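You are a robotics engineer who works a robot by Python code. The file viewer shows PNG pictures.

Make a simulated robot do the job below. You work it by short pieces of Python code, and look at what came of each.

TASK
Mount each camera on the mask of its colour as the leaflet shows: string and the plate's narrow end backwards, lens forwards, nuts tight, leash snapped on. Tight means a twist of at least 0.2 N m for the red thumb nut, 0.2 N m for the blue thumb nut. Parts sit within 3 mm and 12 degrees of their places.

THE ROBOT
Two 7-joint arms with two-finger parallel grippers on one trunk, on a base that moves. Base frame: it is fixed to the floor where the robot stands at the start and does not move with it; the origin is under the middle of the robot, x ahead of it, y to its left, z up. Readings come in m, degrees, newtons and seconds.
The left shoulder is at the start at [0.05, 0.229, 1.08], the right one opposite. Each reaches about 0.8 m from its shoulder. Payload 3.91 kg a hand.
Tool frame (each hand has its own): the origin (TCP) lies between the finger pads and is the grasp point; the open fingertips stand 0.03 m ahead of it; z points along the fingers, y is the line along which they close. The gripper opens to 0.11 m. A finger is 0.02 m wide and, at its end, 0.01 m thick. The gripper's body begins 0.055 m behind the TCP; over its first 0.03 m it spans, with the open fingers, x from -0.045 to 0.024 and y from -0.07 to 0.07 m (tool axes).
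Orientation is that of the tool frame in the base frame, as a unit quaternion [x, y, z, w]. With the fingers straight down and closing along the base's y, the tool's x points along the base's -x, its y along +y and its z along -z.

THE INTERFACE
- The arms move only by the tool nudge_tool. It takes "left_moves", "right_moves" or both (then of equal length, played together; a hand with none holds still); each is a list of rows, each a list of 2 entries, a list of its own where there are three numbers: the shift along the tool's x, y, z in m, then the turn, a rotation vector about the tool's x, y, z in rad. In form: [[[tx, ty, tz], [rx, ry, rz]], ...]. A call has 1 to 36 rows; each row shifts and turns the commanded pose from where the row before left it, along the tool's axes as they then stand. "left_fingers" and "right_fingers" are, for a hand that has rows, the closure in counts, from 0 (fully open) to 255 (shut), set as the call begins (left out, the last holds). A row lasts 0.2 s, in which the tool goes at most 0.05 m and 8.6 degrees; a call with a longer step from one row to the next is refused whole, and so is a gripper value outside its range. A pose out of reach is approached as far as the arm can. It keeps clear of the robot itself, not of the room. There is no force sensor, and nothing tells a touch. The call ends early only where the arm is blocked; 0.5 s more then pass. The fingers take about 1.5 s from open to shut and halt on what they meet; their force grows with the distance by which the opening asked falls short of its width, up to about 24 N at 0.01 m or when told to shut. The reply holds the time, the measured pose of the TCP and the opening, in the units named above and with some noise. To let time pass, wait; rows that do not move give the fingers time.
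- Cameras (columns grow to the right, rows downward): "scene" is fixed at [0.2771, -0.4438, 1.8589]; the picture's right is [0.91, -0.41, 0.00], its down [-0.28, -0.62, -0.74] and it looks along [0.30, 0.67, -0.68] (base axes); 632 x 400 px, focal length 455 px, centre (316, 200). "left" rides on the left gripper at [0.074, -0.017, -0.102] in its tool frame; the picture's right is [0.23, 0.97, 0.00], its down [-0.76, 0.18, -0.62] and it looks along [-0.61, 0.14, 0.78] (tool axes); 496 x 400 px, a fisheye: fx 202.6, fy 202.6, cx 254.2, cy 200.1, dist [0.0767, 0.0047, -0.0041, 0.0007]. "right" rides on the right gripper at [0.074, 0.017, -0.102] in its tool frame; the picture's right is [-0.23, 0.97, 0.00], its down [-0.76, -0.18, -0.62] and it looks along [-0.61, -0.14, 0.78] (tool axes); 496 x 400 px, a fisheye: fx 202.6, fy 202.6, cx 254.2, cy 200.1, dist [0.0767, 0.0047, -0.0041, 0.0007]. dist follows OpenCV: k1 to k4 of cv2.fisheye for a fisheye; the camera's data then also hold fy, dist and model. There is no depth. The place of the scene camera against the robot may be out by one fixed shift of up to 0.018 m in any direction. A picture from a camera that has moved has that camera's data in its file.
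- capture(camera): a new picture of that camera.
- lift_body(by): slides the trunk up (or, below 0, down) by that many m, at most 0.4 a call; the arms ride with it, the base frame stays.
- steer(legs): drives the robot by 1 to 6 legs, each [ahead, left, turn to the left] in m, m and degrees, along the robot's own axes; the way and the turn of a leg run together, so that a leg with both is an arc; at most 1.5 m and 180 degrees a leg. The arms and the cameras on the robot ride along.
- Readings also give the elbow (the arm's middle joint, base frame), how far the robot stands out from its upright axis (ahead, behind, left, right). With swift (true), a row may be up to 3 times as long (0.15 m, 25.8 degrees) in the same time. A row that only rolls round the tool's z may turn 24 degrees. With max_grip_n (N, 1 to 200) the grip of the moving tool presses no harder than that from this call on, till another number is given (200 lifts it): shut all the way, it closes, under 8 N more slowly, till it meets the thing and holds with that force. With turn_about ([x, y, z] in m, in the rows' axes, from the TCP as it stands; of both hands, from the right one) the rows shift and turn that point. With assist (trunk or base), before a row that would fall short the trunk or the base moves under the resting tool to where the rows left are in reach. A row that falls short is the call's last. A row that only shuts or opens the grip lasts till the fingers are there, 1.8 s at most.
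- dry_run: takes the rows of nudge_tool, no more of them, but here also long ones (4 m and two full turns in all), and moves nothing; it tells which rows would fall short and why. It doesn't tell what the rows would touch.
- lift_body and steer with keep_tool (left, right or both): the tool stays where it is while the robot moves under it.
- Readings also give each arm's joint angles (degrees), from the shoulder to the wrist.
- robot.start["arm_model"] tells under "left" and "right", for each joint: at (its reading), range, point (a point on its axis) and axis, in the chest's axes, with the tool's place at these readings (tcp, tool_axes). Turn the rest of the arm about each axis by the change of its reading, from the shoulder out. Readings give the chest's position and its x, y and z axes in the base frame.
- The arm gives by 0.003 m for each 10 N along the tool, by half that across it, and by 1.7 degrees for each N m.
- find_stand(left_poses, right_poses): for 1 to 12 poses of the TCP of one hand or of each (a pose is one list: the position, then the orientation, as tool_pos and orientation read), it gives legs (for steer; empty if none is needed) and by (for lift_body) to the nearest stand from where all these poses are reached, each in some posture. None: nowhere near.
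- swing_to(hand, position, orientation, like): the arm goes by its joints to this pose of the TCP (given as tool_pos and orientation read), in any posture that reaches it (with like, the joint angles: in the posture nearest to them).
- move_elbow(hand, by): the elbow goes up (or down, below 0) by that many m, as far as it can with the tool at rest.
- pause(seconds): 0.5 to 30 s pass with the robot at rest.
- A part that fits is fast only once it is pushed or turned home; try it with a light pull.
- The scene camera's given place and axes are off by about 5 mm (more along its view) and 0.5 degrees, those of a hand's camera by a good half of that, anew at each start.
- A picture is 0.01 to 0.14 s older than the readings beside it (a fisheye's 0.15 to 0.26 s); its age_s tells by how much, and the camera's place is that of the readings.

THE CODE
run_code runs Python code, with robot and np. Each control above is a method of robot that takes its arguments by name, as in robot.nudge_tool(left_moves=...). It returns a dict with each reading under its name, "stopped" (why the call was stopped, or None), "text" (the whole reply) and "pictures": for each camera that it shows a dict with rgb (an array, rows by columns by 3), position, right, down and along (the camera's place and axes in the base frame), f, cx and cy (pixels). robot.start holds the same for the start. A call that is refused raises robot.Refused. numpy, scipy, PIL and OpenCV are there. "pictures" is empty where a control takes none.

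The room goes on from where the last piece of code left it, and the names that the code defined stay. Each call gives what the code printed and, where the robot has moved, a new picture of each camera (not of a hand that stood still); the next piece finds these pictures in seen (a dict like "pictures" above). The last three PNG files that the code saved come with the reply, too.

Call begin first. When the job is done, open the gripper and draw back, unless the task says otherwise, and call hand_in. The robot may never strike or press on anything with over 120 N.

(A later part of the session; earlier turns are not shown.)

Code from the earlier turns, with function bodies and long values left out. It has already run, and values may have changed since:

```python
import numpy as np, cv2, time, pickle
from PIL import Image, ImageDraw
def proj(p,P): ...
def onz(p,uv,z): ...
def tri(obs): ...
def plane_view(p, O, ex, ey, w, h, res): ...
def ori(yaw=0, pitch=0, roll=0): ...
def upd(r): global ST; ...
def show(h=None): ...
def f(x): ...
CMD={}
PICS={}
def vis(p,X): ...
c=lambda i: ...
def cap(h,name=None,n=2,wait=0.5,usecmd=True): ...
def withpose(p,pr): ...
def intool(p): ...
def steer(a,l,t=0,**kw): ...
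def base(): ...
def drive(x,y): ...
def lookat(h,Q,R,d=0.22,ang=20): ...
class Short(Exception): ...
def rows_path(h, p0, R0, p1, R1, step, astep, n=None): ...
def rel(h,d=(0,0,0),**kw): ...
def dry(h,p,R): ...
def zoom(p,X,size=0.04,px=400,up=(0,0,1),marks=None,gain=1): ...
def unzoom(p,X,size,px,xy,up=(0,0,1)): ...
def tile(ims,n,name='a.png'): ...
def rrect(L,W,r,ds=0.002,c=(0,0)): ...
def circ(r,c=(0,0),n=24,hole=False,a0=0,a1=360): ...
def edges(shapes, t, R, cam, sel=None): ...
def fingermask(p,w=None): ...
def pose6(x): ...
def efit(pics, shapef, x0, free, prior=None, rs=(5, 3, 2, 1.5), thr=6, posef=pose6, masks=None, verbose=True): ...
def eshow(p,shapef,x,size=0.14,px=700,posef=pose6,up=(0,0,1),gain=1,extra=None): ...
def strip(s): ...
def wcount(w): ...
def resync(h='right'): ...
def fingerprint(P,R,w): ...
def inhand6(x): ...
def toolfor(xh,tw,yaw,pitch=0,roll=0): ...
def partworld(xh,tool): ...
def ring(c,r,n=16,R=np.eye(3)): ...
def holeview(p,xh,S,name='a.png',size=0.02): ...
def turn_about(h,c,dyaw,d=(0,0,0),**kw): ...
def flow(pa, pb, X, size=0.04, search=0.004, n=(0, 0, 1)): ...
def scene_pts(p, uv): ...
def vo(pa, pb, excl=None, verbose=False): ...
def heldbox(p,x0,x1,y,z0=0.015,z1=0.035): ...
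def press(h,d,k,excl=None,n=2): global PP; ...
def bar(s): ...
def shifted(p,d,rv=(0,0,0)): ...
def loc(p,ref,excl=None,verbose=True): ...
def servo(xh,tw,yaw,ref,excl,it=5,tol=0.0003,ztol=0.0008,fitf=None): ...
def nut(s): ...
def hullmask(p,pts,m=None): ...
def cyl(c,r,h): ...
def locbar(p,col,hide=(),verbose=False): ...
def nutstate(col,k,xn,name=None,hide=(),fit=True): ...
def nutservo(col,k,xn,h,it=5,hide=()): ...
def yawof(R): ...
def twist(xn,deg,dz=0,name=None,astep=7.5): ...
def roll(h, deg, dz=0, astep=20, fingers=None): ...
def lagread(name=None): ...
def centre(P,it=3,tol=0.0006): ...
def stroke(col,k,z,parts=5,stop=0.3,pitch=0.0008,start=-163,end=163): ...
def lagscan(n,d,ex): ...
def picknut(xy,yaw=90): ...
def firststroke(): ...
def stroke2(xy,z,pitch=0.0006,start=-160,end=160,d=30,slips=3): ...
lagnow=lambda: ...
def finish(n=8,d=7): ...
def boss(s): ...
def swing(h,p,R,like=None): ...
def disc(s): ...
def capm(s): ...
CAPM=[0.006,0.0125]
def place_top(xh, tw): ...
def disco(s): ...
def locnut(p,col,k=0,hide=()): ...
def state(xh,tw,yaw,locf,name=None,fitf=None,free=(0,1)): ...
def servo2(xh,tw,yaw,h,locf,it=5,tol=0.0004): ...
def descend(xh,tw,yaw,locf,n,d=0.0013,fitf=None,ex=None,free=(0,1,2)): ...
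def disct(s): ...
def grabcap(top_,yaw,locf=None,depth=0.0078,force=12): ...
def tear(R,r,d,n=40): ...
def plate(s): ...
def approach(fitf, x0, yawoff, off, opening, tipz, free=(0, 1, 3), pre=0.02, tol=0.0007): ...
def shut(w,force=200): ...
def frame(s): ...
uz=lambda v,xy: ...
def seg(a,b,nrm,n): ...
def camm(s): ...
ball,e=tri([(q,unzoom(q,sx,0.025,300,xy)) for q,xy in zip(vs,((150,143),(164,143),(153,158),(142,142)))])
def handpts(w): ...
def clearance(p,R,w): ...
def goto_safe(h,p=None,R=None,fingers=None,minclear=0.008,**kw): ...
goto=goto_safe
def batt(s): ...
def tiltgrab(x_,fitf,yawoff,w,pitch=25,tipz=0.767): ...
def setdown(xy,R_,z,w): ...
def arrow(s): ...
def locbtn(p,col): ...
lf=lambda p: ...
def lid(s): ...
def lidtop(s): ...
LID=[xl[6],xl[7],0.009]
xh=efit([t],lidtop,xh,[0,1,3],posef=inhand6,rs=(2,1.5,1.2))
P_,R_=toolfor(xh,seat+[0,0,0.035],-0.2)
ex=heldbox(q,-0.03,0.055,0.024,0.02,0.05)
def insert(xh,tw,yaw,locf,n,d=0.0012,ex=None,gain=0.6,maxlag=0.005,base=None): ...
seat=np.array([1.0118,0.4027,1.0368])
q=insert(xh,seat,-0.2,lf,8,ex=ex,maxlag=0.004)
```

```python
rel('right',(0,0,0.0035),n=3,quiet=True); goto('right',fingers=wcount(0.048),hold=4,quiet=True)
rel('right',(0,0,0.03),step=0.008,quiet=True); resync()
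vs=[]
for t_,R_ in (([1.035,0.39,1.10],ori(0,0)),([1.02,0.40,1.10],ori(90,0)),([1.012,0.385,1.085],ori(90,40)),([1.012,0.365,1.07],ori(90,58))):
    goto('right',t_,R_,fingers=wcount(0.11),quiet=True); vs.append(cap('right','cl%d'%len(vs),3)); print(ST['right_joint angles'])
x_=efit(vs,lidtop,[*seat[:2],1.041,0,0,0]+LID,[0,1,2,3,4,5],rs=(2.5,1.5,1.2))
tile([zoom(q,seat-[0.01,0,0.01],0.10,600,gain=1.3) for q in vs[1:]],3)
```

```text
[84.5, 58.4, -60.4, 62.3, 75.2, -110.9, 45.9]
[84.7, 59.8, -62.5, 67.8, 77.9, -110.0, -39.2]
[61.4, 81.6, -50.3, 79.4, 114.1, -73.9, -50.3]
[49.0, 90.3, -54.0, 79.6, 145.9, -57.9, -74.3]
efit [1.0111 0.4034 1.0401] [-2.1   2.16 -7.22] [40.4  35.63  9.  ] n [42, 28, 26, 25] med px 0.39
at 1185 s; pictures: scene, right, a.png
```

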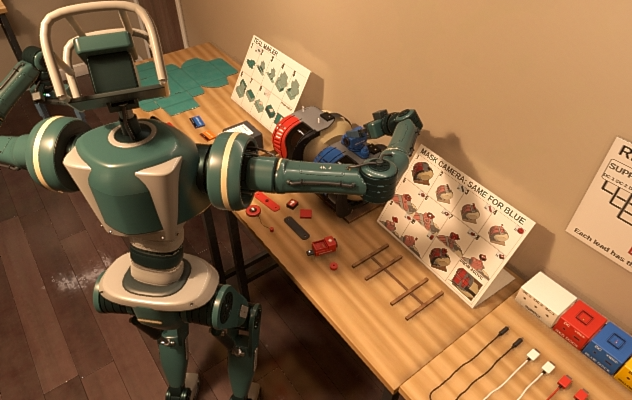

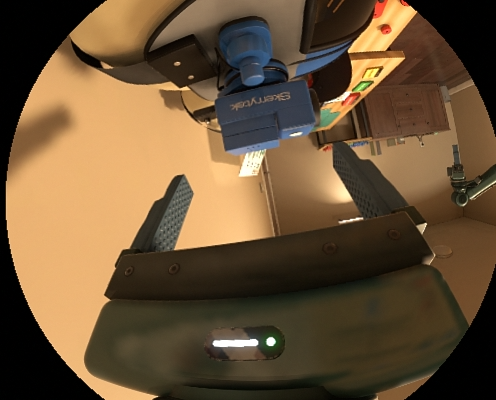

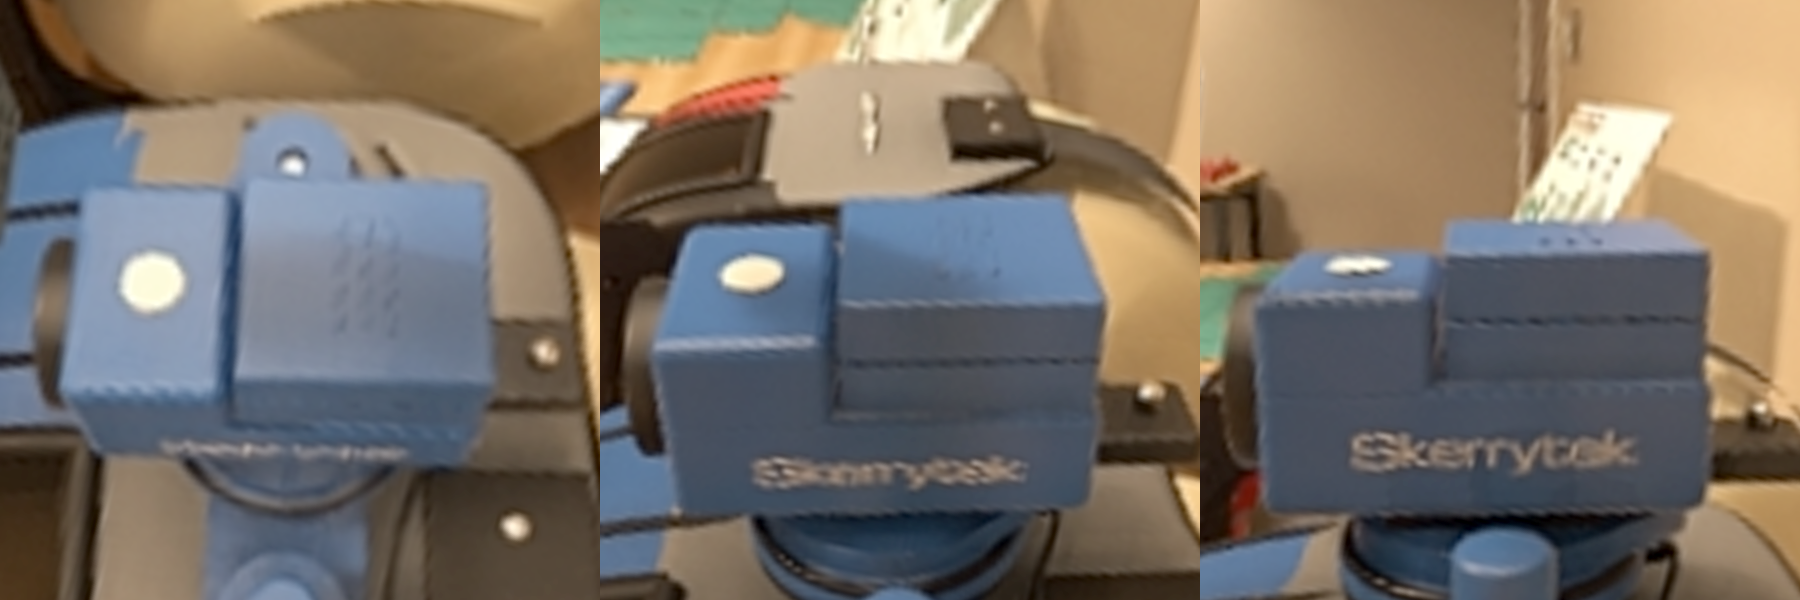

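```python
goto('right',[1.012,0.385,1.095],ori(90,40)); goto('right',[1.0125,0.403,1.095],ori(90,0),fingers=255); resync(); goto('right',[1.0125,0.403,1.072],step=0.006); centre([1.0125,0.403,1.072])
p=cap('right',None,2); ex2=heldbox(p,-0.03,0.03,0.05,0.022,0.065)
p=press('right',(0,0,-0.0016),8,ex2)
```

```text
right at [1.0124 0.3842 1.0948] ypr [89.7 39.8  0.1] err [ 0.4 -0.8 -0.2] [-0.2  0.1 -0.3] w 0.1095
right at [1.012  0.4012 1.095 ] ypr [89.8 -0.5  0.1] err [-0.5 -1.8  0. ] [-0.5  0.1 -0.2] w 0.0001
right at [1.014  0.4027 1.0715] ypr [89.8 -0.2  0.3] err [ 1.5 -0.3 -0.5] [ 0.1  0.2 -0. ] w 0.0001
step 0 moved mm [-0.84  0.67 -0.8 ] turn [-0.03 -0.01  0.01] total [-0.84  0.67 -0.8 ] read [1.0126 0.4034 1.0711] read-cmd [ 0.3 -0.2  0.4] w 0.0001
step 1 moved mm [ 0.69 -0.85 -1.18] turn [ 0.17 -0.03  0.08] total [-0.15 -0.19 -1.98] read [1.0129 0.4032 1.0692] read-cmd [ 0.7 -0.4  0.1] w 0.0001
step 2 moved mm [-0.04  0.17 -1.53] turn [-0.03  0.03  0.02] total [-0.18 -0.02 -3.52] read [1.0138 0.403  1.0685] read-cmd [ 1.5 -0.6  1. ] w 0.0001
step 3 moved mm [-0.   -0.05 -0.26] turn [ 0.12 -0.07  0.04] total [-0.19 -0.07 -3.78] read [1.0139 0.4031 1.0682] read-cmd [ 1.6 -0.5  2.3] w 0.0001
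step 4 moved mm [-0.15 -0.08  0.2 ] turn [ 0.12 -0.14  0.07] total [-0.33 -0.15 -3.58] read [1.0138 0.4034 1.0682] read-cmd [ 1.5 -0.2  3.9] w 0.0001
step 5 moved mm [ 0.04  0.1  -0.12] turn [-0.05 -0.03  0.01] total [-0.3  -0.05 -3.71] read [1.0139 0.4033 1.0682] read-cmd [ 1.6 -0.2  5.5] w 0.0001
step 6 moved mm [-0.15 -0.12  0.17] turn [ 0.12 -0.14  0.03] total [-0.45 -0.16 -3.54] read [1.0136 0.4031 1.0679] read-cmd [ 1.3 -0.5  6.8] w 0.0001
step 7 moved mm [-0.3   0.06 -0.06] turn [ 0.03 -0.21 -0.  ] total [-0.75 -0.1  -3.6 ] read [1.013  0.404  1.0671] read-cmd [0.7 0.5 7.6] w 0.0001
at 1202 s; pictures: scene, right
```

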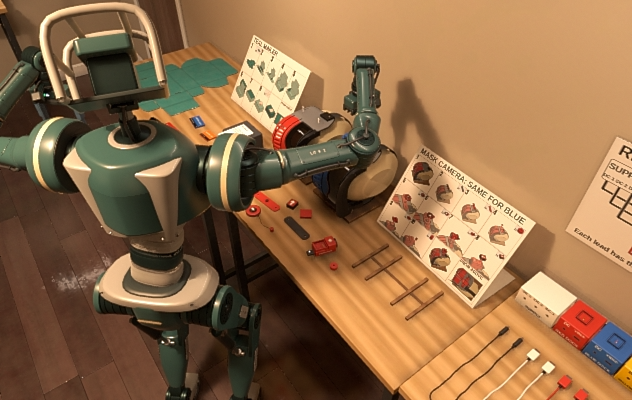

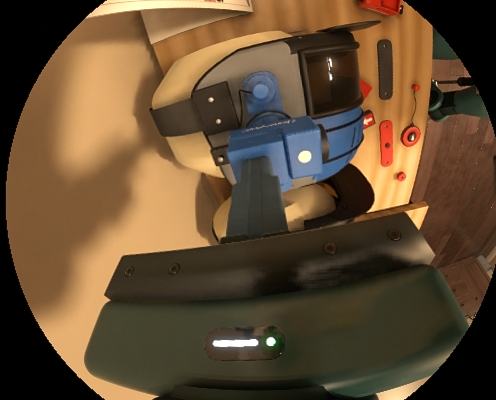

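```python
rel('right',(0,0,0.035),step=0.008,tol=0.02); goto('right',[1.0122,0.4028,1.09],ori(0,0),fingers=wcount(0.05)); resync()
goto('right',[1.0122,0.4028,1.0625],step=0.006); centre([1.0122,0.4028,1.0625])
shut(0.036); p=cap('right',None,2); ex=heldbox(p,-0.03,0.055,0.024,0.02,0.05)
p=press('right',(0,0,0.0009),3,ex)
```

```text
right at [1.0136 0.4055 1.0951] ypr [89.8 -0.3  0. ] err [1.4 1.9 0.6] [-0. -0. -0.] w 0.0001
right at [1.014  0.4041 1.0906] ypr [0.1 0.  0.1] err [1.8 1.3 0.6] [ 0.1 -0.   0.1] w 0.049
right at [1.0124 0.4016 1.0619] ypr [-0.   0.   0.1] err [ 0.2 -1.2 -0.6] [ 0.  -0.  -0.1] w 0.049
opening 0.0352
step 0 moved mm [ 0.   -0.04  0.04] turn [0.   0.03 0.01] total [ 0.   -0.04  0.04] read [1.0113 0.4025 1.0634] read-cmd [-0.9 -1.4 -1.7] w 0.0352
step 1 moved mm [0.84 0.53 2.08] turn [ 0.04  0.01 -0.05] total [0.84 0.49 2.12] read [1.0128 0.4041 1.066 ] read-cmd [ 0.5  0.2 -0.1] w 0.0352
step 2 moved mm [-0.17 -0.2   0.98] turn [-0.04 -0.09  0.04] total [0.67 0.29 3.1 ] read [1.0128 0.4038 1.067 ] read-cmd [ 0.6 -0.1 -0. ] w 0.0352
at 1219 s; pictures: scene, right
```

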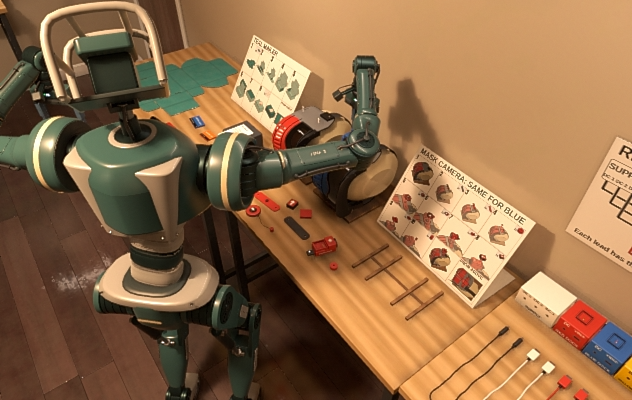

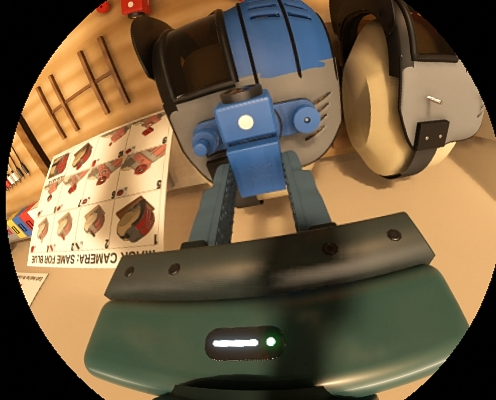

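```python
rel('right',(-0.0005,-0.0003,0),quiet=True)
p=press('right',(0,0,-0.001),10,ex)
```

```text
step 0 moved mm [-0.17  0.24 -1.54] turn [-0.01 -0.04  0.01] total [-0.17  0.24 -1.54] read [1.0117 0.4027 1.0655] read-cmd [-0.1 -0.9 -0.5] w 0.0352
step 1 moved mm [-0.76  0.4  -1.1 ] turn [ 0.   -0.   -0.03] total [-0.94  0.64 -2.64] read [1.0114 0.4031 1.0644] read-cmd [-0.4 -0.5 -0.6] w 0.0352
step 2 moved mm [-0.01  0.11 -0.68] turn [ 0.04 -0.03  0.01] total [-0.94  0.75 -3.32] read [1.0112 0.4027 1.0641] read-cmd [-0.6 -1.   0.1] w 0.0352
step 3 moved mm [ 0.7   0.11 -0.03] turn [-0.05  0.06  0.01] total [-0.24  0.86 -3.35] read [1.0114 0.4033 1.0639] read-cmd [-0.4 -0.4  0.9] w 0.0352
step 4 moved mm [-0.29 -0.03 -0.07] turn [ 0.05 -0.17 -0.06] total [-0.53  0.83 -3.41] read [1.0116 0.4034 1.0632] read-cmd [-0.2 -0.3  1.3] w 0.0352
step 5 moved mm [-0.09 -0.05 -0.04] turn [ 0.03 -0.03 -0.  ] total [-0.62  0.78 -3.46] read [1.0115 0.4033 1.0632] read-cmd [-0.3 -0.3  2.2] w 0.0352
step 6 moved mm [-0.12 -0.04 -0.06] turn [ 0.04 -0.03  0.  ] total [-0.73  0.74 -3.52] read [1.0113 0.4033 1.0631] read-cmd [-0.4 -0.3  3.1] w 0.0352
step 7 moved mm [-0.25 -0.03 -0.08] turn [ 0.05 -0.09 -0.02] total [-0.98  0.71 -3.6 ] read [1.0119 0.4031 1.0631] read-cmd [ 0.2 -0.6  4.2] w 0.0352
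step 8 moved mm [ 0.04 -0.11 -0.  ] turn [0.08 0.06 0.03] total [-0.94  0.6  -3.61] read [1.012  0.4029 1.0631] read-cmd [ 0.2 -0.7  5.2] w 0.0352
step 9 moved mm [ 0.04 -0.05 -0.08] turn [-0.   -0.01  0.04] total [-0.91  0.54 -3.68] read [1.0111 0.4031 1.0637] read-cmd [-0.7 -0.5  6.7] w 0.0352
at 1231 s; pictures: scene, right
```

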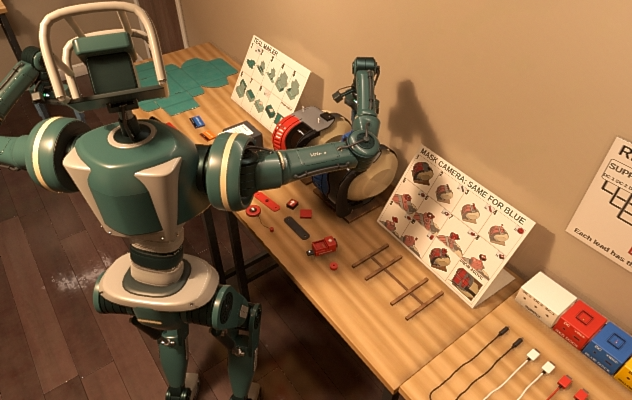

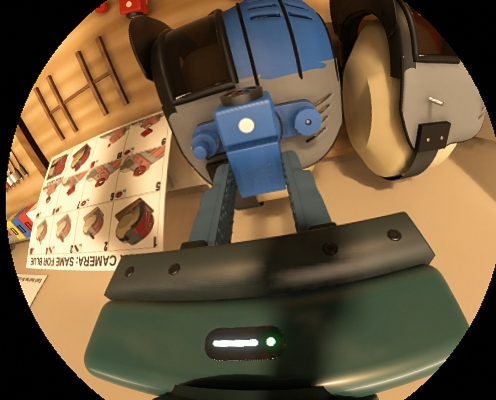

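```python
p=press('right',(0,0,-0.0015),4,ex)
for nm in ('ld4',): efit([intool(PICS[nm])],lidtop,xh,[0,1,2],posef=inhand6,rs=(2,1.5,1.2))
efit([intool(p)],lidtop,xh,[0,1,2],posef=inhand6,rs=(2,1.5,1.2))
tile([eshow(intool(q),lidtop,xh,0.07,500,posef=inhand6,up=(0,0,-1),gain=1.3) for q in (PICS['ld4'],PICS['last'],p)],3)
rel('right',(0,0,0.011),n=6,tol=0.02)
p=press('right',(0,0,0.0005),6,ex)
```

```text
step 0 moved mm [-0.09 -0.08 -0.07] turn [ 0.05 -0.04 -0.04] total [-0.09 -0.08 -0.07] read [1.0115 0.4033 1.0636] read-cmd [-0.2 -0.4  8.1] w 0.0352
step 1 moved mm [-0.2   0.1  -0.16] turn [-0.01 -0.21 -0.07] total [-0.29  0.02 -0.23] read [1.0119 0.4034 1.0627] read-cmd [ 0.2 -0.2  8.8] w 0.0352
step 2 moved mm [-0.19 -0.04 -0.07] turn [ 0.08 -0.08 -0.01] total [-0.49 -0.01 -0.31] read [1.0117 0.4034 1.0627] read-cmd [-0.  -0.3 10.3] w 0.0352
step 3 moved mm [-0.02 -0.1  -0.39] turn [ 0.17 -0.19 -0.03] total [-0.51 -0.12 -0.69] read [1.0106 0.4024 1.0625] read-cmd [-1.2 -1.2 11.5] w 0.0355
efit [0.0011 0.0002 0.0224] [-180.    0.    0.] [40.4  35.63  9.  ] n [21] med px 0.11
efit [-0.0014 -0.0006  0.0283] [-180.    0.    0.] [40.4  35.63  9.  ] n [23] med px 0.08
right at [1.0112 0.4016 1.0621] ypr [0.1 0.1 0.1] err [-0.6 -2.   0.1] [ 0.  -0.1  0. ] w 0.0355
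step 0 moved mm [ 0.03 -0.06  0.06] turn [-0.11 -0.04 -0.07] total [ 0.03 -0.06  0.06] read [1.0115 0.4027 1.0625] read-cmd [-0.2 -0.9  0. ] w 0.0355
step 1 moved mm [-0.18  0.07  0.24] turn [-0.1   0.05  0.03] total [-0.16  0.01  0.3 ] read [1.0115 0.4028 1.0627] read-cmd [-0.3 -0.8 -0.3] w 0.0355
step 2 moved mm [ 0.02  0.04 -0.02] turn [ 0.01 -0.01  0.  ] total [-0.14  0.05  0.29] read [1.0115 0.4028 1.0627] read-cmd [-0.2 -0.8 -0.8] w 0.0355
step 3 moved mm [ 0.03 -0.03 -0.02] turn [ 0.01 -0.   -0.  ] total [-0.11  0.02  0.26] read [1.0115 0.4028 1.0627] read-cmd [-0.2 -0.8 -1.2] w 0.0355
step 4 moved mm [-0.01 -0.   -0.02] turn [-0.   -0.   -0.01] total [-0.13  0.02  0.24] read [1.0115 0.4028 1.0627] read-cmd [-0.2 -0.8 -1.7] w 0.0355
step 5 moved mm [ 0.03 -0.01  1.04] turn [-0.01  0.02  0.01] total [-0.09  0.01  1.28] read [1.0107 0.4033 1.0641] read-cmd [-1.1 -0.4 -0.9] w 0.0355
at 1244 s; pictures: scene, a.png
```

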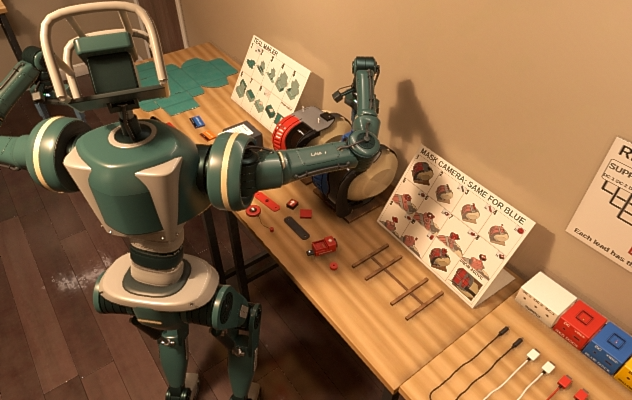

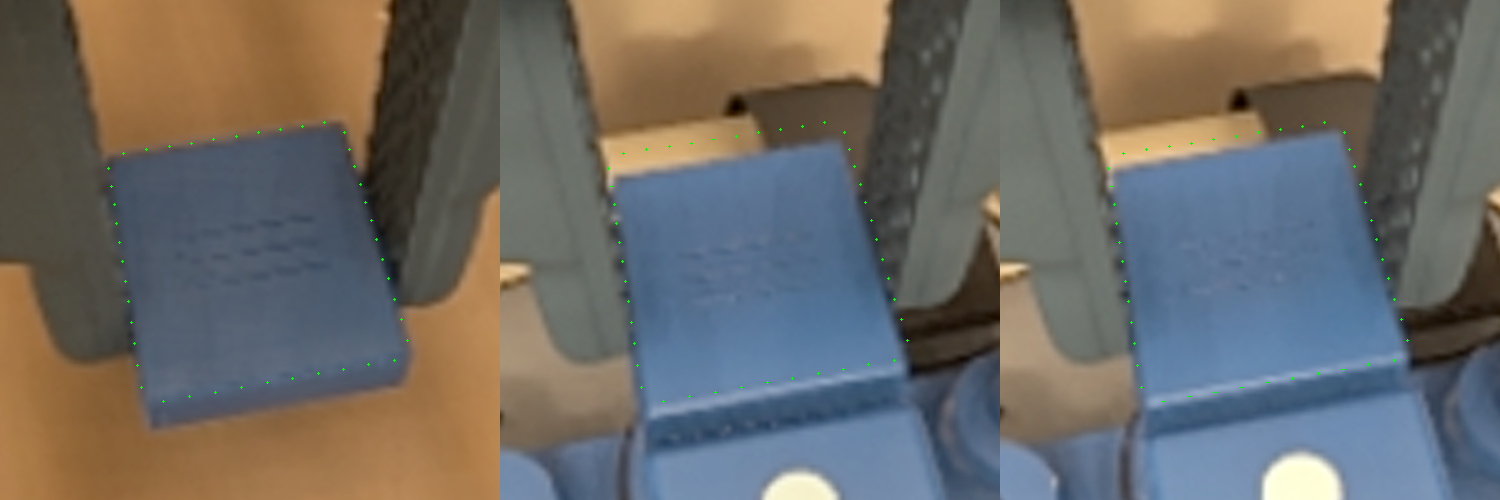

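```python
p=press('right',(0,0,-0.002),4,ex)
rel('right',(0,0,0.0045),n=4,quiet=True); goto('right',fingers=wcount(0.05),hold=4,quiet=True)
rel('right',(0,0,0.03),step=0.008,quiet=True); resync()
vs=[]
for t_,R_ in (([1.012,0.385,1.085],ori(90,40)),([1.012,0.365,1.07],ori(90,58))):
    goto('right',t_,R_,fingers=wcount(0.11),quiet=True); vs.append(cap('right','cl%d'%len(vs),3))
goto('right',[1.012,0.385,1.095],ori(90,40),quiet=True)
for t_,R_ in (([1.04,0.40,1.09],ori(90,0)),([1.035,0.41,1.09],ori(175,0)),([1.045,0.40,1.09],ori(-80,0))):
    goto('right',t_,R_,quiet=True); vs.append(cap('right','cl%d'%len(vs),3)); print(ST['right_joint angles'])
tile([zoom(q,seat-[0.0,0,0.015],0.12,500,gain=1.3) for q in vs[:2]]+[zoom(vs[3],[1.02,0.39,1.0],0.12,500,gain=1.3)],3)
tile([zoom(q,ball,0.02,280,gain=1.3,marks=ball) for q in vs],5,'b.png')
```

```text
step 0 moved mm [-0.05  0.05 -1.22] turn [ 0.07 -0.12 -0.02] total [-0.05  0.05 -1.22] read [1.0118 0.4027 1.0628] read-cmd [ 0.1 -0.9 -0.1] w 0.0355
step 1 moved mm [-0.15 -0.1  -0.22] turn [ 0.09 -0.15 -0.02] total [-0.2  -0.05 -1.44] read [1.0123 0.4025 1.0637] read-cmd [ 0.6 -1.2  2.7] w 0.0355
step 2 moved mm [-0.05 -0.04 -0.04] turn [ 0.05 -0.04 -0.01] total [-0.26 -0.09 -1.48] read [1.0123 0.4024 1.0636] read-cmd [ 0.5 -1.2  4.6] w 0.0355
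step 3 moved mm [-0.04 -0.09 -0.13] turn [ 0.07 -0.06 -0.01] total [-0.3  -0.18 -1.61] read [1.0121 0.4024 1.0635] read-cmd [ 0.4 -1.3  6.5] w 0.0355
[82.2, 56.3, -57.4, 60.3, 72.7, -109.9, -44.9]
[85.4, 56.3, -63.4, 61.0, 76.3, -108.3, -127.6]
[78.7, 53.9, -49.4, 58.3, 66.5, -112.3, 122.8]
at 1272 s; pictures: scene, right, a.png, b.png
```

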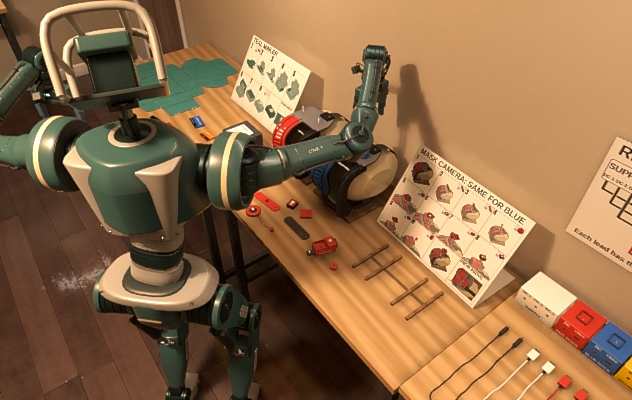

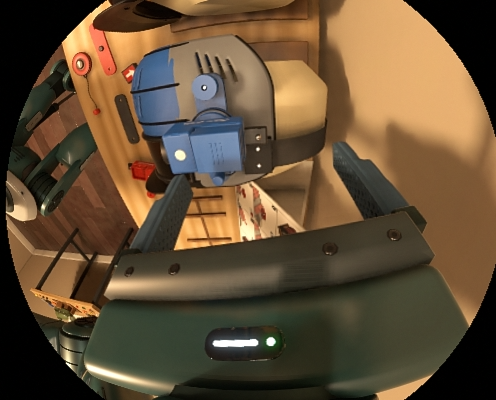

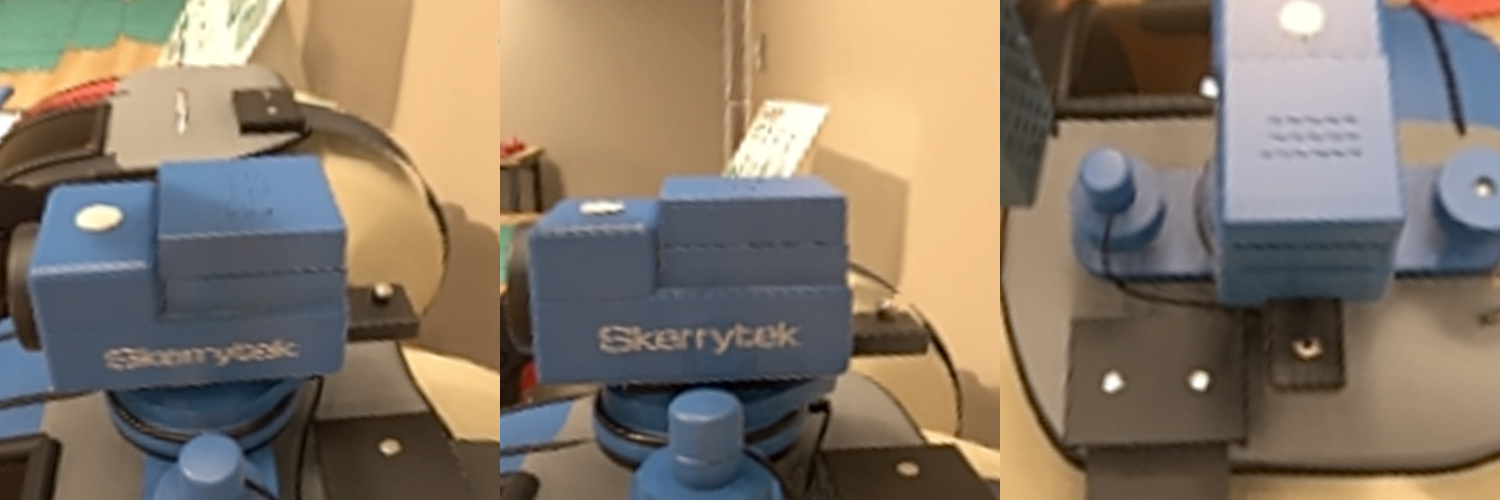

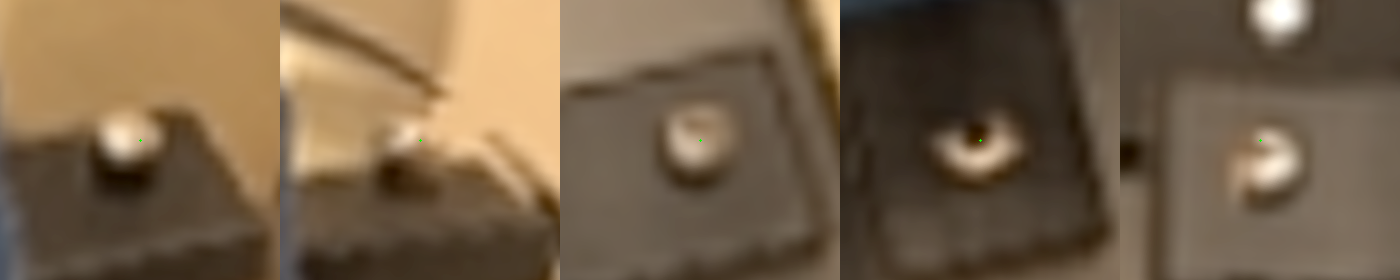

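```python
o=[(q,unzoom(q,ball,0.02,280,xy)) for q,xy in zip(vs,((128,146),(128,148),(138,141),(136,147),(144,163)))]
b2,e=tri(o); print(b2,e); BALL={'blue':(b2+ball)/2}; print(BALL)
def grabcap(top_,yaw,xoff=0.0,depth=0.0078,force=12,hover=0.045):
    top_=np.asarray(top_,float); off=-ori(yaw,0)[:,0]*xoff
    goto('right',top_+off+[0,0,hover],ori(yaw,0),fingers=wcount(0.028),hold=2); resync()
    goto('right',top_+off+[0,0,0.03-depth],step=0.006,quiet=True)
    for i in range(3):
        p=cap('right',None,2,usecmd=False); x_=efit([p],capm,[*top_,0,0,0]+CAPM,[0,1],rs=(3,2,1.5),verbose=False)
        e=x_[:3]+off+[0,0,0.03-depth]-p['tool'][0]; print('cap - tcp',(e*1000).round(2))
        if (np.linalg.norm(e[:2])<0.0008 and abs(e[2])<0.0012) or i==2: break
        rel('right',e*0.8,quiet=True)
    zt=p['tool'][0][2]-top_[2]; x0=(p['tool'][1].T@(x_[:3]-p['tool'][0]))[0]
    goto('right',fingers=wcount(0.016),hold=3,quiet=True); goto('right',fingers=255,hold=6,max_grip_n=force,quiet=True)
    rel('right',(0,0,0.01),step=0.004); p=cap('right',None,3)
    xc=efit([intool(p)],capm,[x0,0,zt,0,0,0]+CAPM,[0,1],posef=inhand6,rs=(2,1.5)); print('x before grip',x0)
    return xc,p
goto('right',[1.0,0.345,1.09],ori(90,0),fingers=wcount(0.028))
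xc,p=grabcap([0.9996,0.3555,1.0036],90,-0.003,force=200)
tile([eshow(intool(p),capm,xc,0.05,500,posef=inhand6,up=(0,0,-1),gain=1.3)],1)
```

```text
[1.0463 0.403  1.0061] [array([-0.4, -0.2]), array([-0.5, -0.3]), array([0.3, 0.1]), array([-0.8,  0.7]), array([0. , 0.7])]
{'blue': array([1.0465, 0.4027, 1.0067])}
right at [1.0003 0.3444 1.0901] ypr [90.   0.3  0.1] err [ 0.3 -0.6  0.1] [0.3 0.1 0. ] w 0.0278
right at [0.9998 0.3531 1.0484] ypr [90.   0.5  0.1] err [ 0.2  0.6 -0.2] [0.5 0.1 0. ] w 0.0278
cap - tcp [-1.44  2.11 -0.28]
cap - tcp [-0.46 -0.05 -0.78]
right at [0.9984 0.3534 1.0353] ypr [90.   0.5  0.1] err [-0.  -0.8 -0.3] [0.1 0.  0. ] w 0.012
efit [-0.0017 -0.0006  0.023 ] [0. 0. 0.] [ 6.  12.5] n [7] med px 0.37
x before grip -0.002788847351606271
at 1285 s; pictures: scene, right, a.png
```

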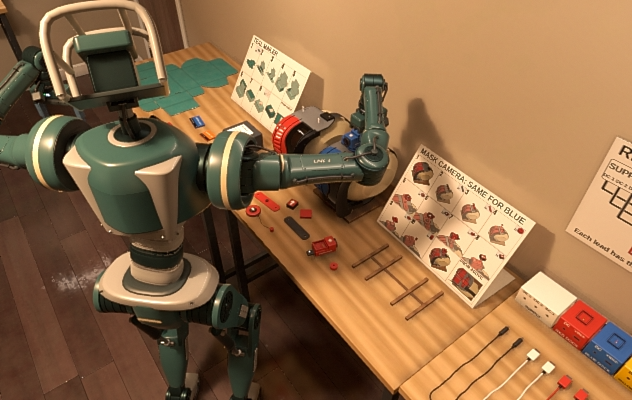

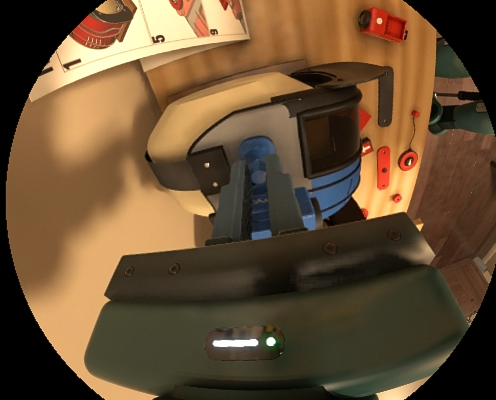

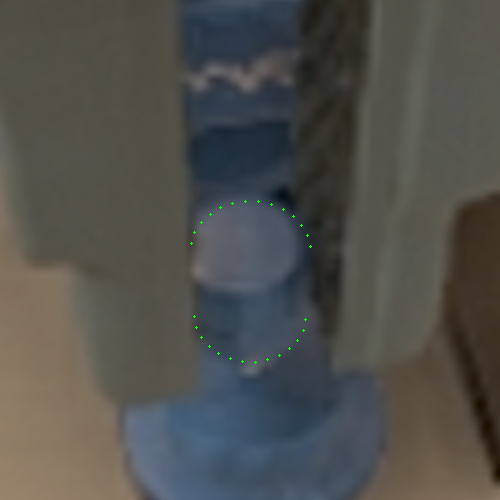

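```python
goto('right',[1.02,0.348,1.05],step=0.008); goto('right',[1.058,0.356,1.05],step=0.008); goto('right',[1.06,0.362,1.05],ori(180,0)); p=resync()
p=cap('right','kp0',4); t=intool(p); ims=[]
def nofing(p):
    m=np.ones((400,496),'u1'); return m
def capfb(s):  # only the front and back arcs, which the fingers do not touch
    return [(*circ(s[0],n=10,a0=-50,a1=50),-s[1],0),(*circ(s[0],n=10,a0=130,a1=230),-s[1],0)]
xc=efit([t],capfb,[-0.0025,0,0.023,0,0,0]+CAPM,[0],posef=inhand6,rs=(3,2,1.5),masks=[nofing(t)])
ims.append(eshow(t,capm,xc,0.04,500,posef=inhand6,up=(0,0,-1),gain=1.3))
goto('right',[1.056,0.4027,1.052],step=0.008); p=cap('right','kp1',4,usecmd=False); t=intool(p)
x_=efit([t],capfb,xc,[0],posef=inhand6,rs=(3,2,1.5),masks=[nofing(t)])
ims.append(eshow(t,capm,x_,0.04,500,posef=inhand6,up=(0,0,-1),gain=1.3))
ims.append(zoom(p,BALL['blue'],0.10,500,gain=1.3,marks=BALL['blue']))
tile(ims,3); show('right')
```

```text
right at [1.0217 0.3478 1.0494] ypr [89.9  0.4  0. ] err [ 1.7 -0.2 -0.6] [-0.  -0.1 -0.1] w 0.012
right at [1.0587 0.3544 1.0499] ypr [90.2  0.2 -0.1] err [ 0.7 -1.6 -0.1] [-0.2 -0.2  0.2] w 0.012
right at [1.0616 0.3595 1.0501] ypr [-179.8   -0.1    0.1] err [ 1.6 -2.5  0.1] [-0.1 -0.1  0.2] w 0.012
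efit [-0.0017  0.      0.023 ] [0. 0. 0.] [ 6.  12.5] n [18] med px 0.51
right at [1.0561 0.4047 1.0517] ypr [180.   -0.1   0.1] err [ 0.1  2.  -0.3] [-0.   0.1 -0. ] w 0.012
efit [-0.0015  0.      0.023 ] [0. 0. 0.] [ 6.  12.5] n [20] med px 0.65
right p [1.0562 0.4047 1.0513] ypr [180.   -0.2   0.1] w 0.012 q [82.2, 54.8, -64.2, 54.8, 74.7, -102.9, -137.3] elb [0.828 0.222 1.184]
at 1294 s; pictures: scene, right, a.png
```

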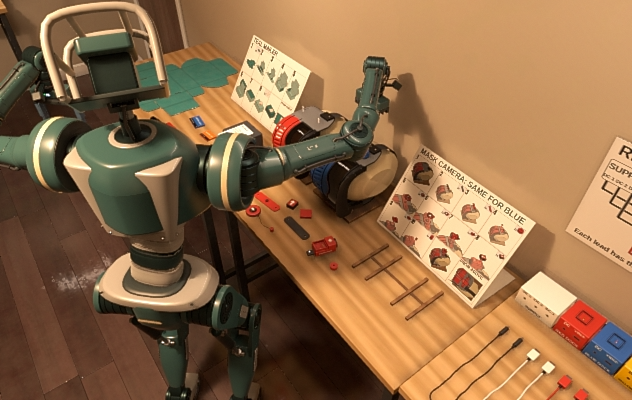

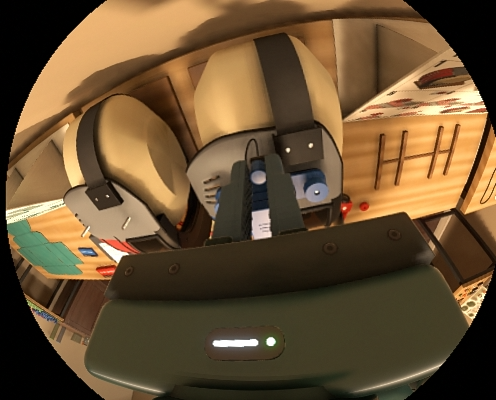

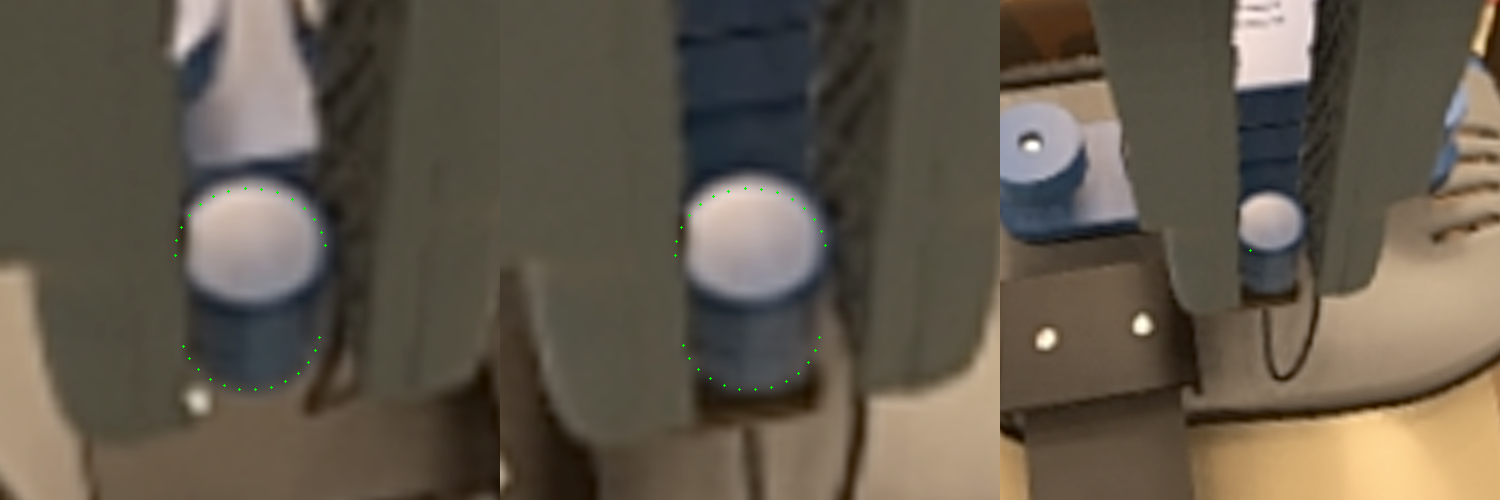

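```python
def blob(p,X,r=0.004):
    a=plane_view(p,X,[0,-1,0],[-1,0,0],2*r,2*r,0.0002).astype(float).mean(2); n=a.shape[0]
    w=np.clip(a-(np.median(a)+0.3*(a.max()-np.median(a))),0,None); w=np.minimum(w,0.4*w.max()); yy,xx=np.mgrid[:n,:n]
    return proj(p,np.asarray(X)+np.array([-((w*yy).sum()/w.sum()-n/2)*0.0002,-((w*xx).sum()/w.sum()-n/2)*0.0002,0]))
DOTS={}
D=[np.array([1.046,0.377,0.977]),np.array([1.046,0.357,0.977])]
for it in range(3):
    for k in (0,1):
        o=[(PICS[v],blob(PICS[v],D[k],0.005)) for v in ('cl2','cl3','cc1','cc2','pp1','pp2','pp3','dd5')]
        D[k],e=tri(o)
        if it==2: print(D[k],e)
DOTS['blue']=D
def locdots(p,col,ks=(0,1)):
    d=np.mean([DOTS[col][k]-onz(p,blob(p,DOTS[col][k]),DOTS[col][k][2]) for k in ks],0)
    return shifted(p,d)
xh=np.array([-0.0018,-0.0002,0.0356,0,0,0]+CAPM); seat=np.array([*BALL['blue'][:2],1.002]); lf=lambda p:locdots(p,'blue')
q,e,dy=state(xh,seat,0,lf); q,e,dy=state(xh,seat,0,lambda p:locnut(p,'blue',0)); q,e,dy=state(xh,seat,0,lambda p:p)
```

```text
[1.045  0.377  0.9767] [array([-0.2, -0.3]), array([-0.1,  0.3]), array([0.7, 0. ]), array([-0.6, -0.7]), array([-0.3,  0. ]), array([0. , 0.1]), array([0.5, 0. ]), array([0.2, 0.3])]
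[1.0452 0.3552 0.9768] [array([-0.2, -0.3]), array([-0.2,  0.3]), array([ 0.7, -0.1]), array([-0.7, -0.6]), array([-0.2,  0.1]), array([-0.1,  0. ]), array([0.6, 0.1]), array([0.1, 0.3])]
part - seat mm [ 7.66  1.6  13.62] yaw -0.1 loc-cmd [-0.1  1.4 -0.8] w 0.012 
part - seat mm [ 8.12  1.38 13.72] yaw -0.1 loc-cmd [ 0.3  1.2 -0.7] w 0.012 
part - seat mm [ 8.08  2.17 13.72] yaw -0.1 loc-cmd [ 0.3  2.  -0.7] w 0.012
at 1297 s; pictures: scene
```

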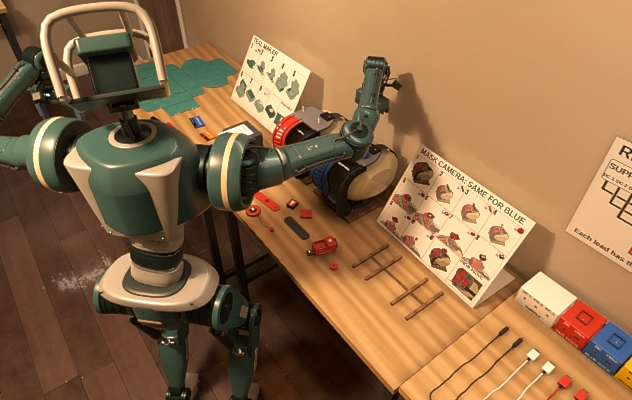

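```python
q=servo2(xh,seat,0,0.009,lf,6,tol=0.0004)
ex=heldbox(q,-0.06,0.035,0.012,0.0,0.04)
q=insert(xh,seat,0,lf,11,d=0.0013,ex=ex,maxlag=0.005)
tile([eshow(intool(q),capm,xc,0.05,500,posef=inhand6,up=(0,0,-1),gain=1.3)],1)
```

```text
part - seat mm [ 7.71  1.55 13.72] yaw -0.1 loc-cmd [-0.1  1.4 -0.7] w 0.012 
part - seat mm [-0.09 -0.35  9.28] yaw -0.1 loc-cmd [-0.1  1.1 -0.4] w 0.012 
part - seat mm [-0.14 -0.27  9.28] yaw -0.0 loc-cmd [-0.2  1.1 -0.4] w 0.012 
part - seat mm [-0.09 -0.15  8.79] yaw -0.1 loc-cmd [-0.3  1.1  0.4] w 0.012 
      moved [-0.05  0.12 -1.12] [-0.01 -0.    0.02]
part - seat mm [ 0.58 -0.83  6.4 ] yaw -0.1 loc-cmd [ 0.4  0.4 -0.7] w 0.012 
      moved [ 1.22 -0.51 -1.07] [0.01 0.02 0.  ]
part - seat mm [-0.75  0.13  5.16] yaw -0.1 loc-cmd [-0.6  0.9 -0.6] w 0.012 
      moved [-1.12  1.03 -1.04] [ 0.01  0.03 -0.  ]
part - seat mm [ 0.72 -0.12  5.47] yaw -0.1 loc-cmd [0.5 0.7 1. ] w 0.012 
      moved [ 0.7  -0.52 -1.27] [0.   0.01 0.01]
part - seat mm [-0.53  0.01  2.86] yaw -0.0 loc-cmd [-0.4  0.7 -0.3] w 0.012 
      moved [-0.47  0.36 -1.44] [-0.    0.03  0.01]
part - seat mm [-0.25 -0.04  1.33] yaw -0.0 loc-cmd [-0.3  0.7 -0.6] w 0.012 
      moved [-0.06  0.   -1.75] [ 0.01 -0.02 -0.  ]
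part - seat mm [-0.21  0.12  0.77] yaw -0.1 loc-cmd [-0.4  0.9  0.2] w 0.012 
      moved [-0.12  0.07 -0.92] [-0.01 -0.06  0.01]
part - seat mm [-0.21  0.1   0.55] yaw -0.1 loc-cmd [-0.4  0.8  1.3] w 0.012 
      moved [-0.05  0.01 -0.21] [ 0.01 -0.07  0.  ]
part - seat mm [-0.54  0.24  0.72] yaw -0.2 loc-cmd [-0.7  1.   2.7] w 0.012 
      moved [-0.43  0.09  0.14] [ 0.01  0.02 -0.01]
part - seat mm [-1.22 -0.01 -0.7 ] yaw -0.1 loc-cmd [-1.7  0.8  2.6] w 0.012 
      moved [ 0.01 -0.06 -0.03] [ 0.11 -0.02  0.04]
part - seat mm [ 1.66 -0.06 -3.58] yaw -0.1 loc-cmd [0.5 0.8 1. ] w 0.012 
      moved [ 2.54 -0.08 -3.5 ] [-0.01 -0.01 -0.05]
at 1314 s; pictures: scene, right, a.png
```

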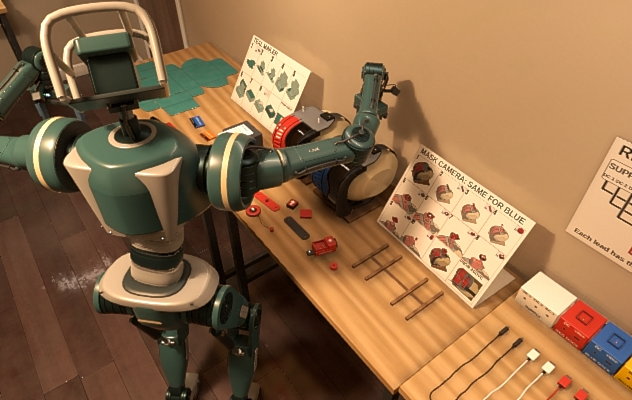

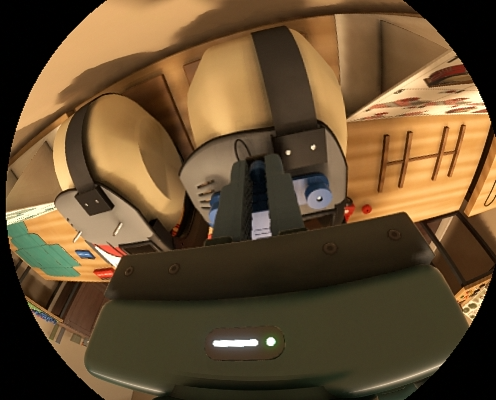

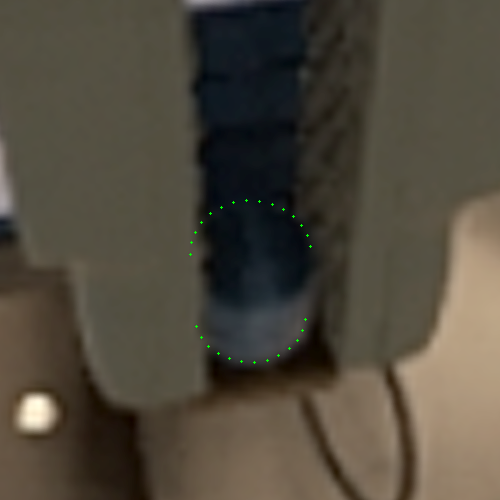

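```python
p=cap('right','kp2',6,usecmd=False); t=intool(p)
tile([zoom(t,[-0.002,0,0.029],0.04,600,up=(0,0,-1),gain=2.0),zoom(intool(PICS['kp1']),[-0.002,0,0.029],0.04,600,up=(0,0,-1),gain=2.0)],2); print(p['w'])
```

```text
0.012
at 1314 s; pictures: scene, a.png
```

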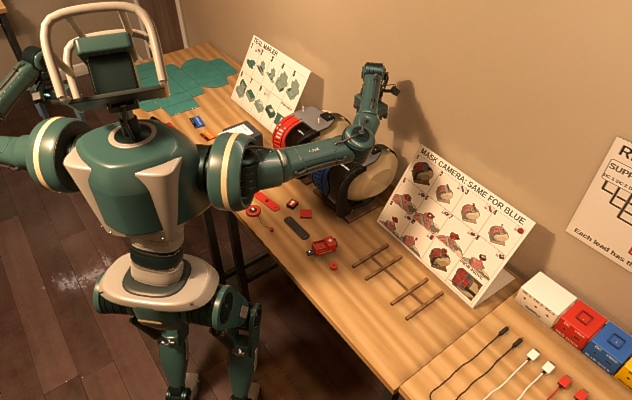

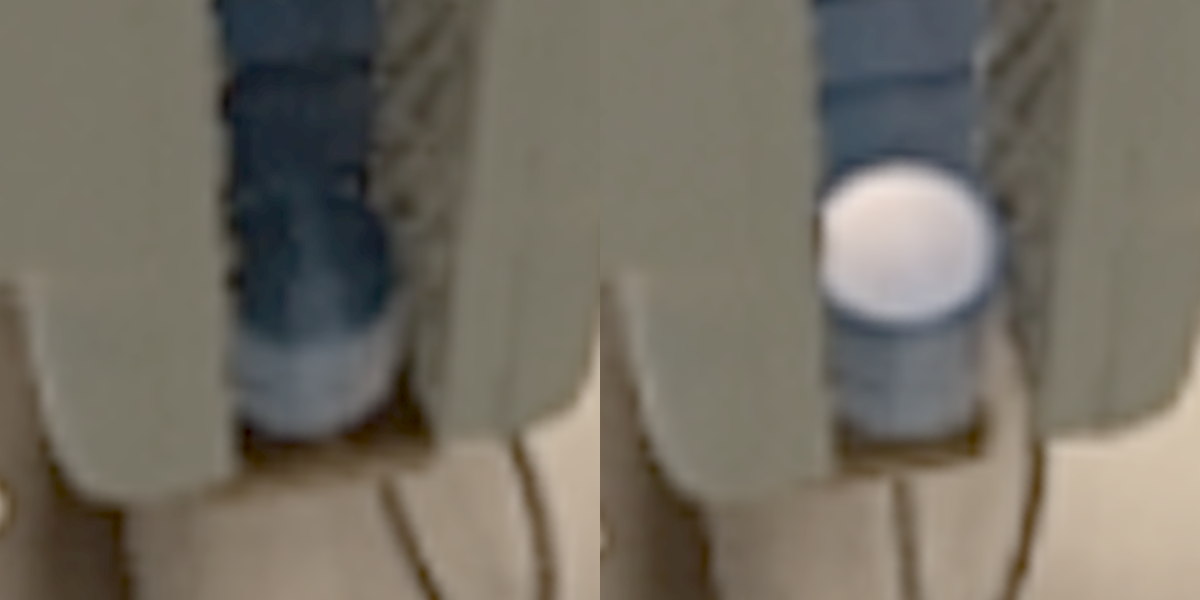

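```python
import inspect, os
show()
p=cap('right','kp3',4,usecmd=False)
ims=[]
for k in ('kp0','kp1','kp2','kp3'):
    q=intool(PICS[k]); ims.append(zoom(q,(0,0,0.028),0.05,500,up=(0,0,-1),gain=1.5))
tile(ims,2,'a.png')
Image.fromarray(cv2.resize(p['rgb'],None,fx=2,fy=2,interpolation=cv2.INTER_CUBIC)).save('b.png')
print([ (k,PICS[k]['tool'][0],PICS[k]['w']) for k in ('kp0','kp1','kp2','kp3')], CAPM)
```

```text
left p [0.2585 0.951  1.0881] ypr [45.4  0.1 -0.1] w 0.1098 q [34.4, 78.2, -11.8, 108.3, 87.6, -114.9, 22.5] elb [0.017 0.825 1.154]
right p [1.0508 0.4028 1.0331] ypr [179.9  -0.2   0. ] w 0.012 q [79.2, 56.5, -63.7, 58.1, 75.5, -101.2, -135.6] elb [0.827 0.213 1.169]
base [0.3171 0.3775 0.    ] 57.5 chest [0.3199 0.3791 1.197 ] t 1314.2
[('kp0', array([1.0605, 0.3596, 1.05  ]), 0.012), ('kp1', array([1.0563, 0.4047, 1.0513]), 0.012), ('kp2', array([1.0504, 0.4019, 1.0339]), 0.012), ('kp3', array([1.0504, 0.4018, 1.0339]), 0.012)] [0.006, 0.0125]
at 1315 s; pictures: scene, a.png, b.png
```

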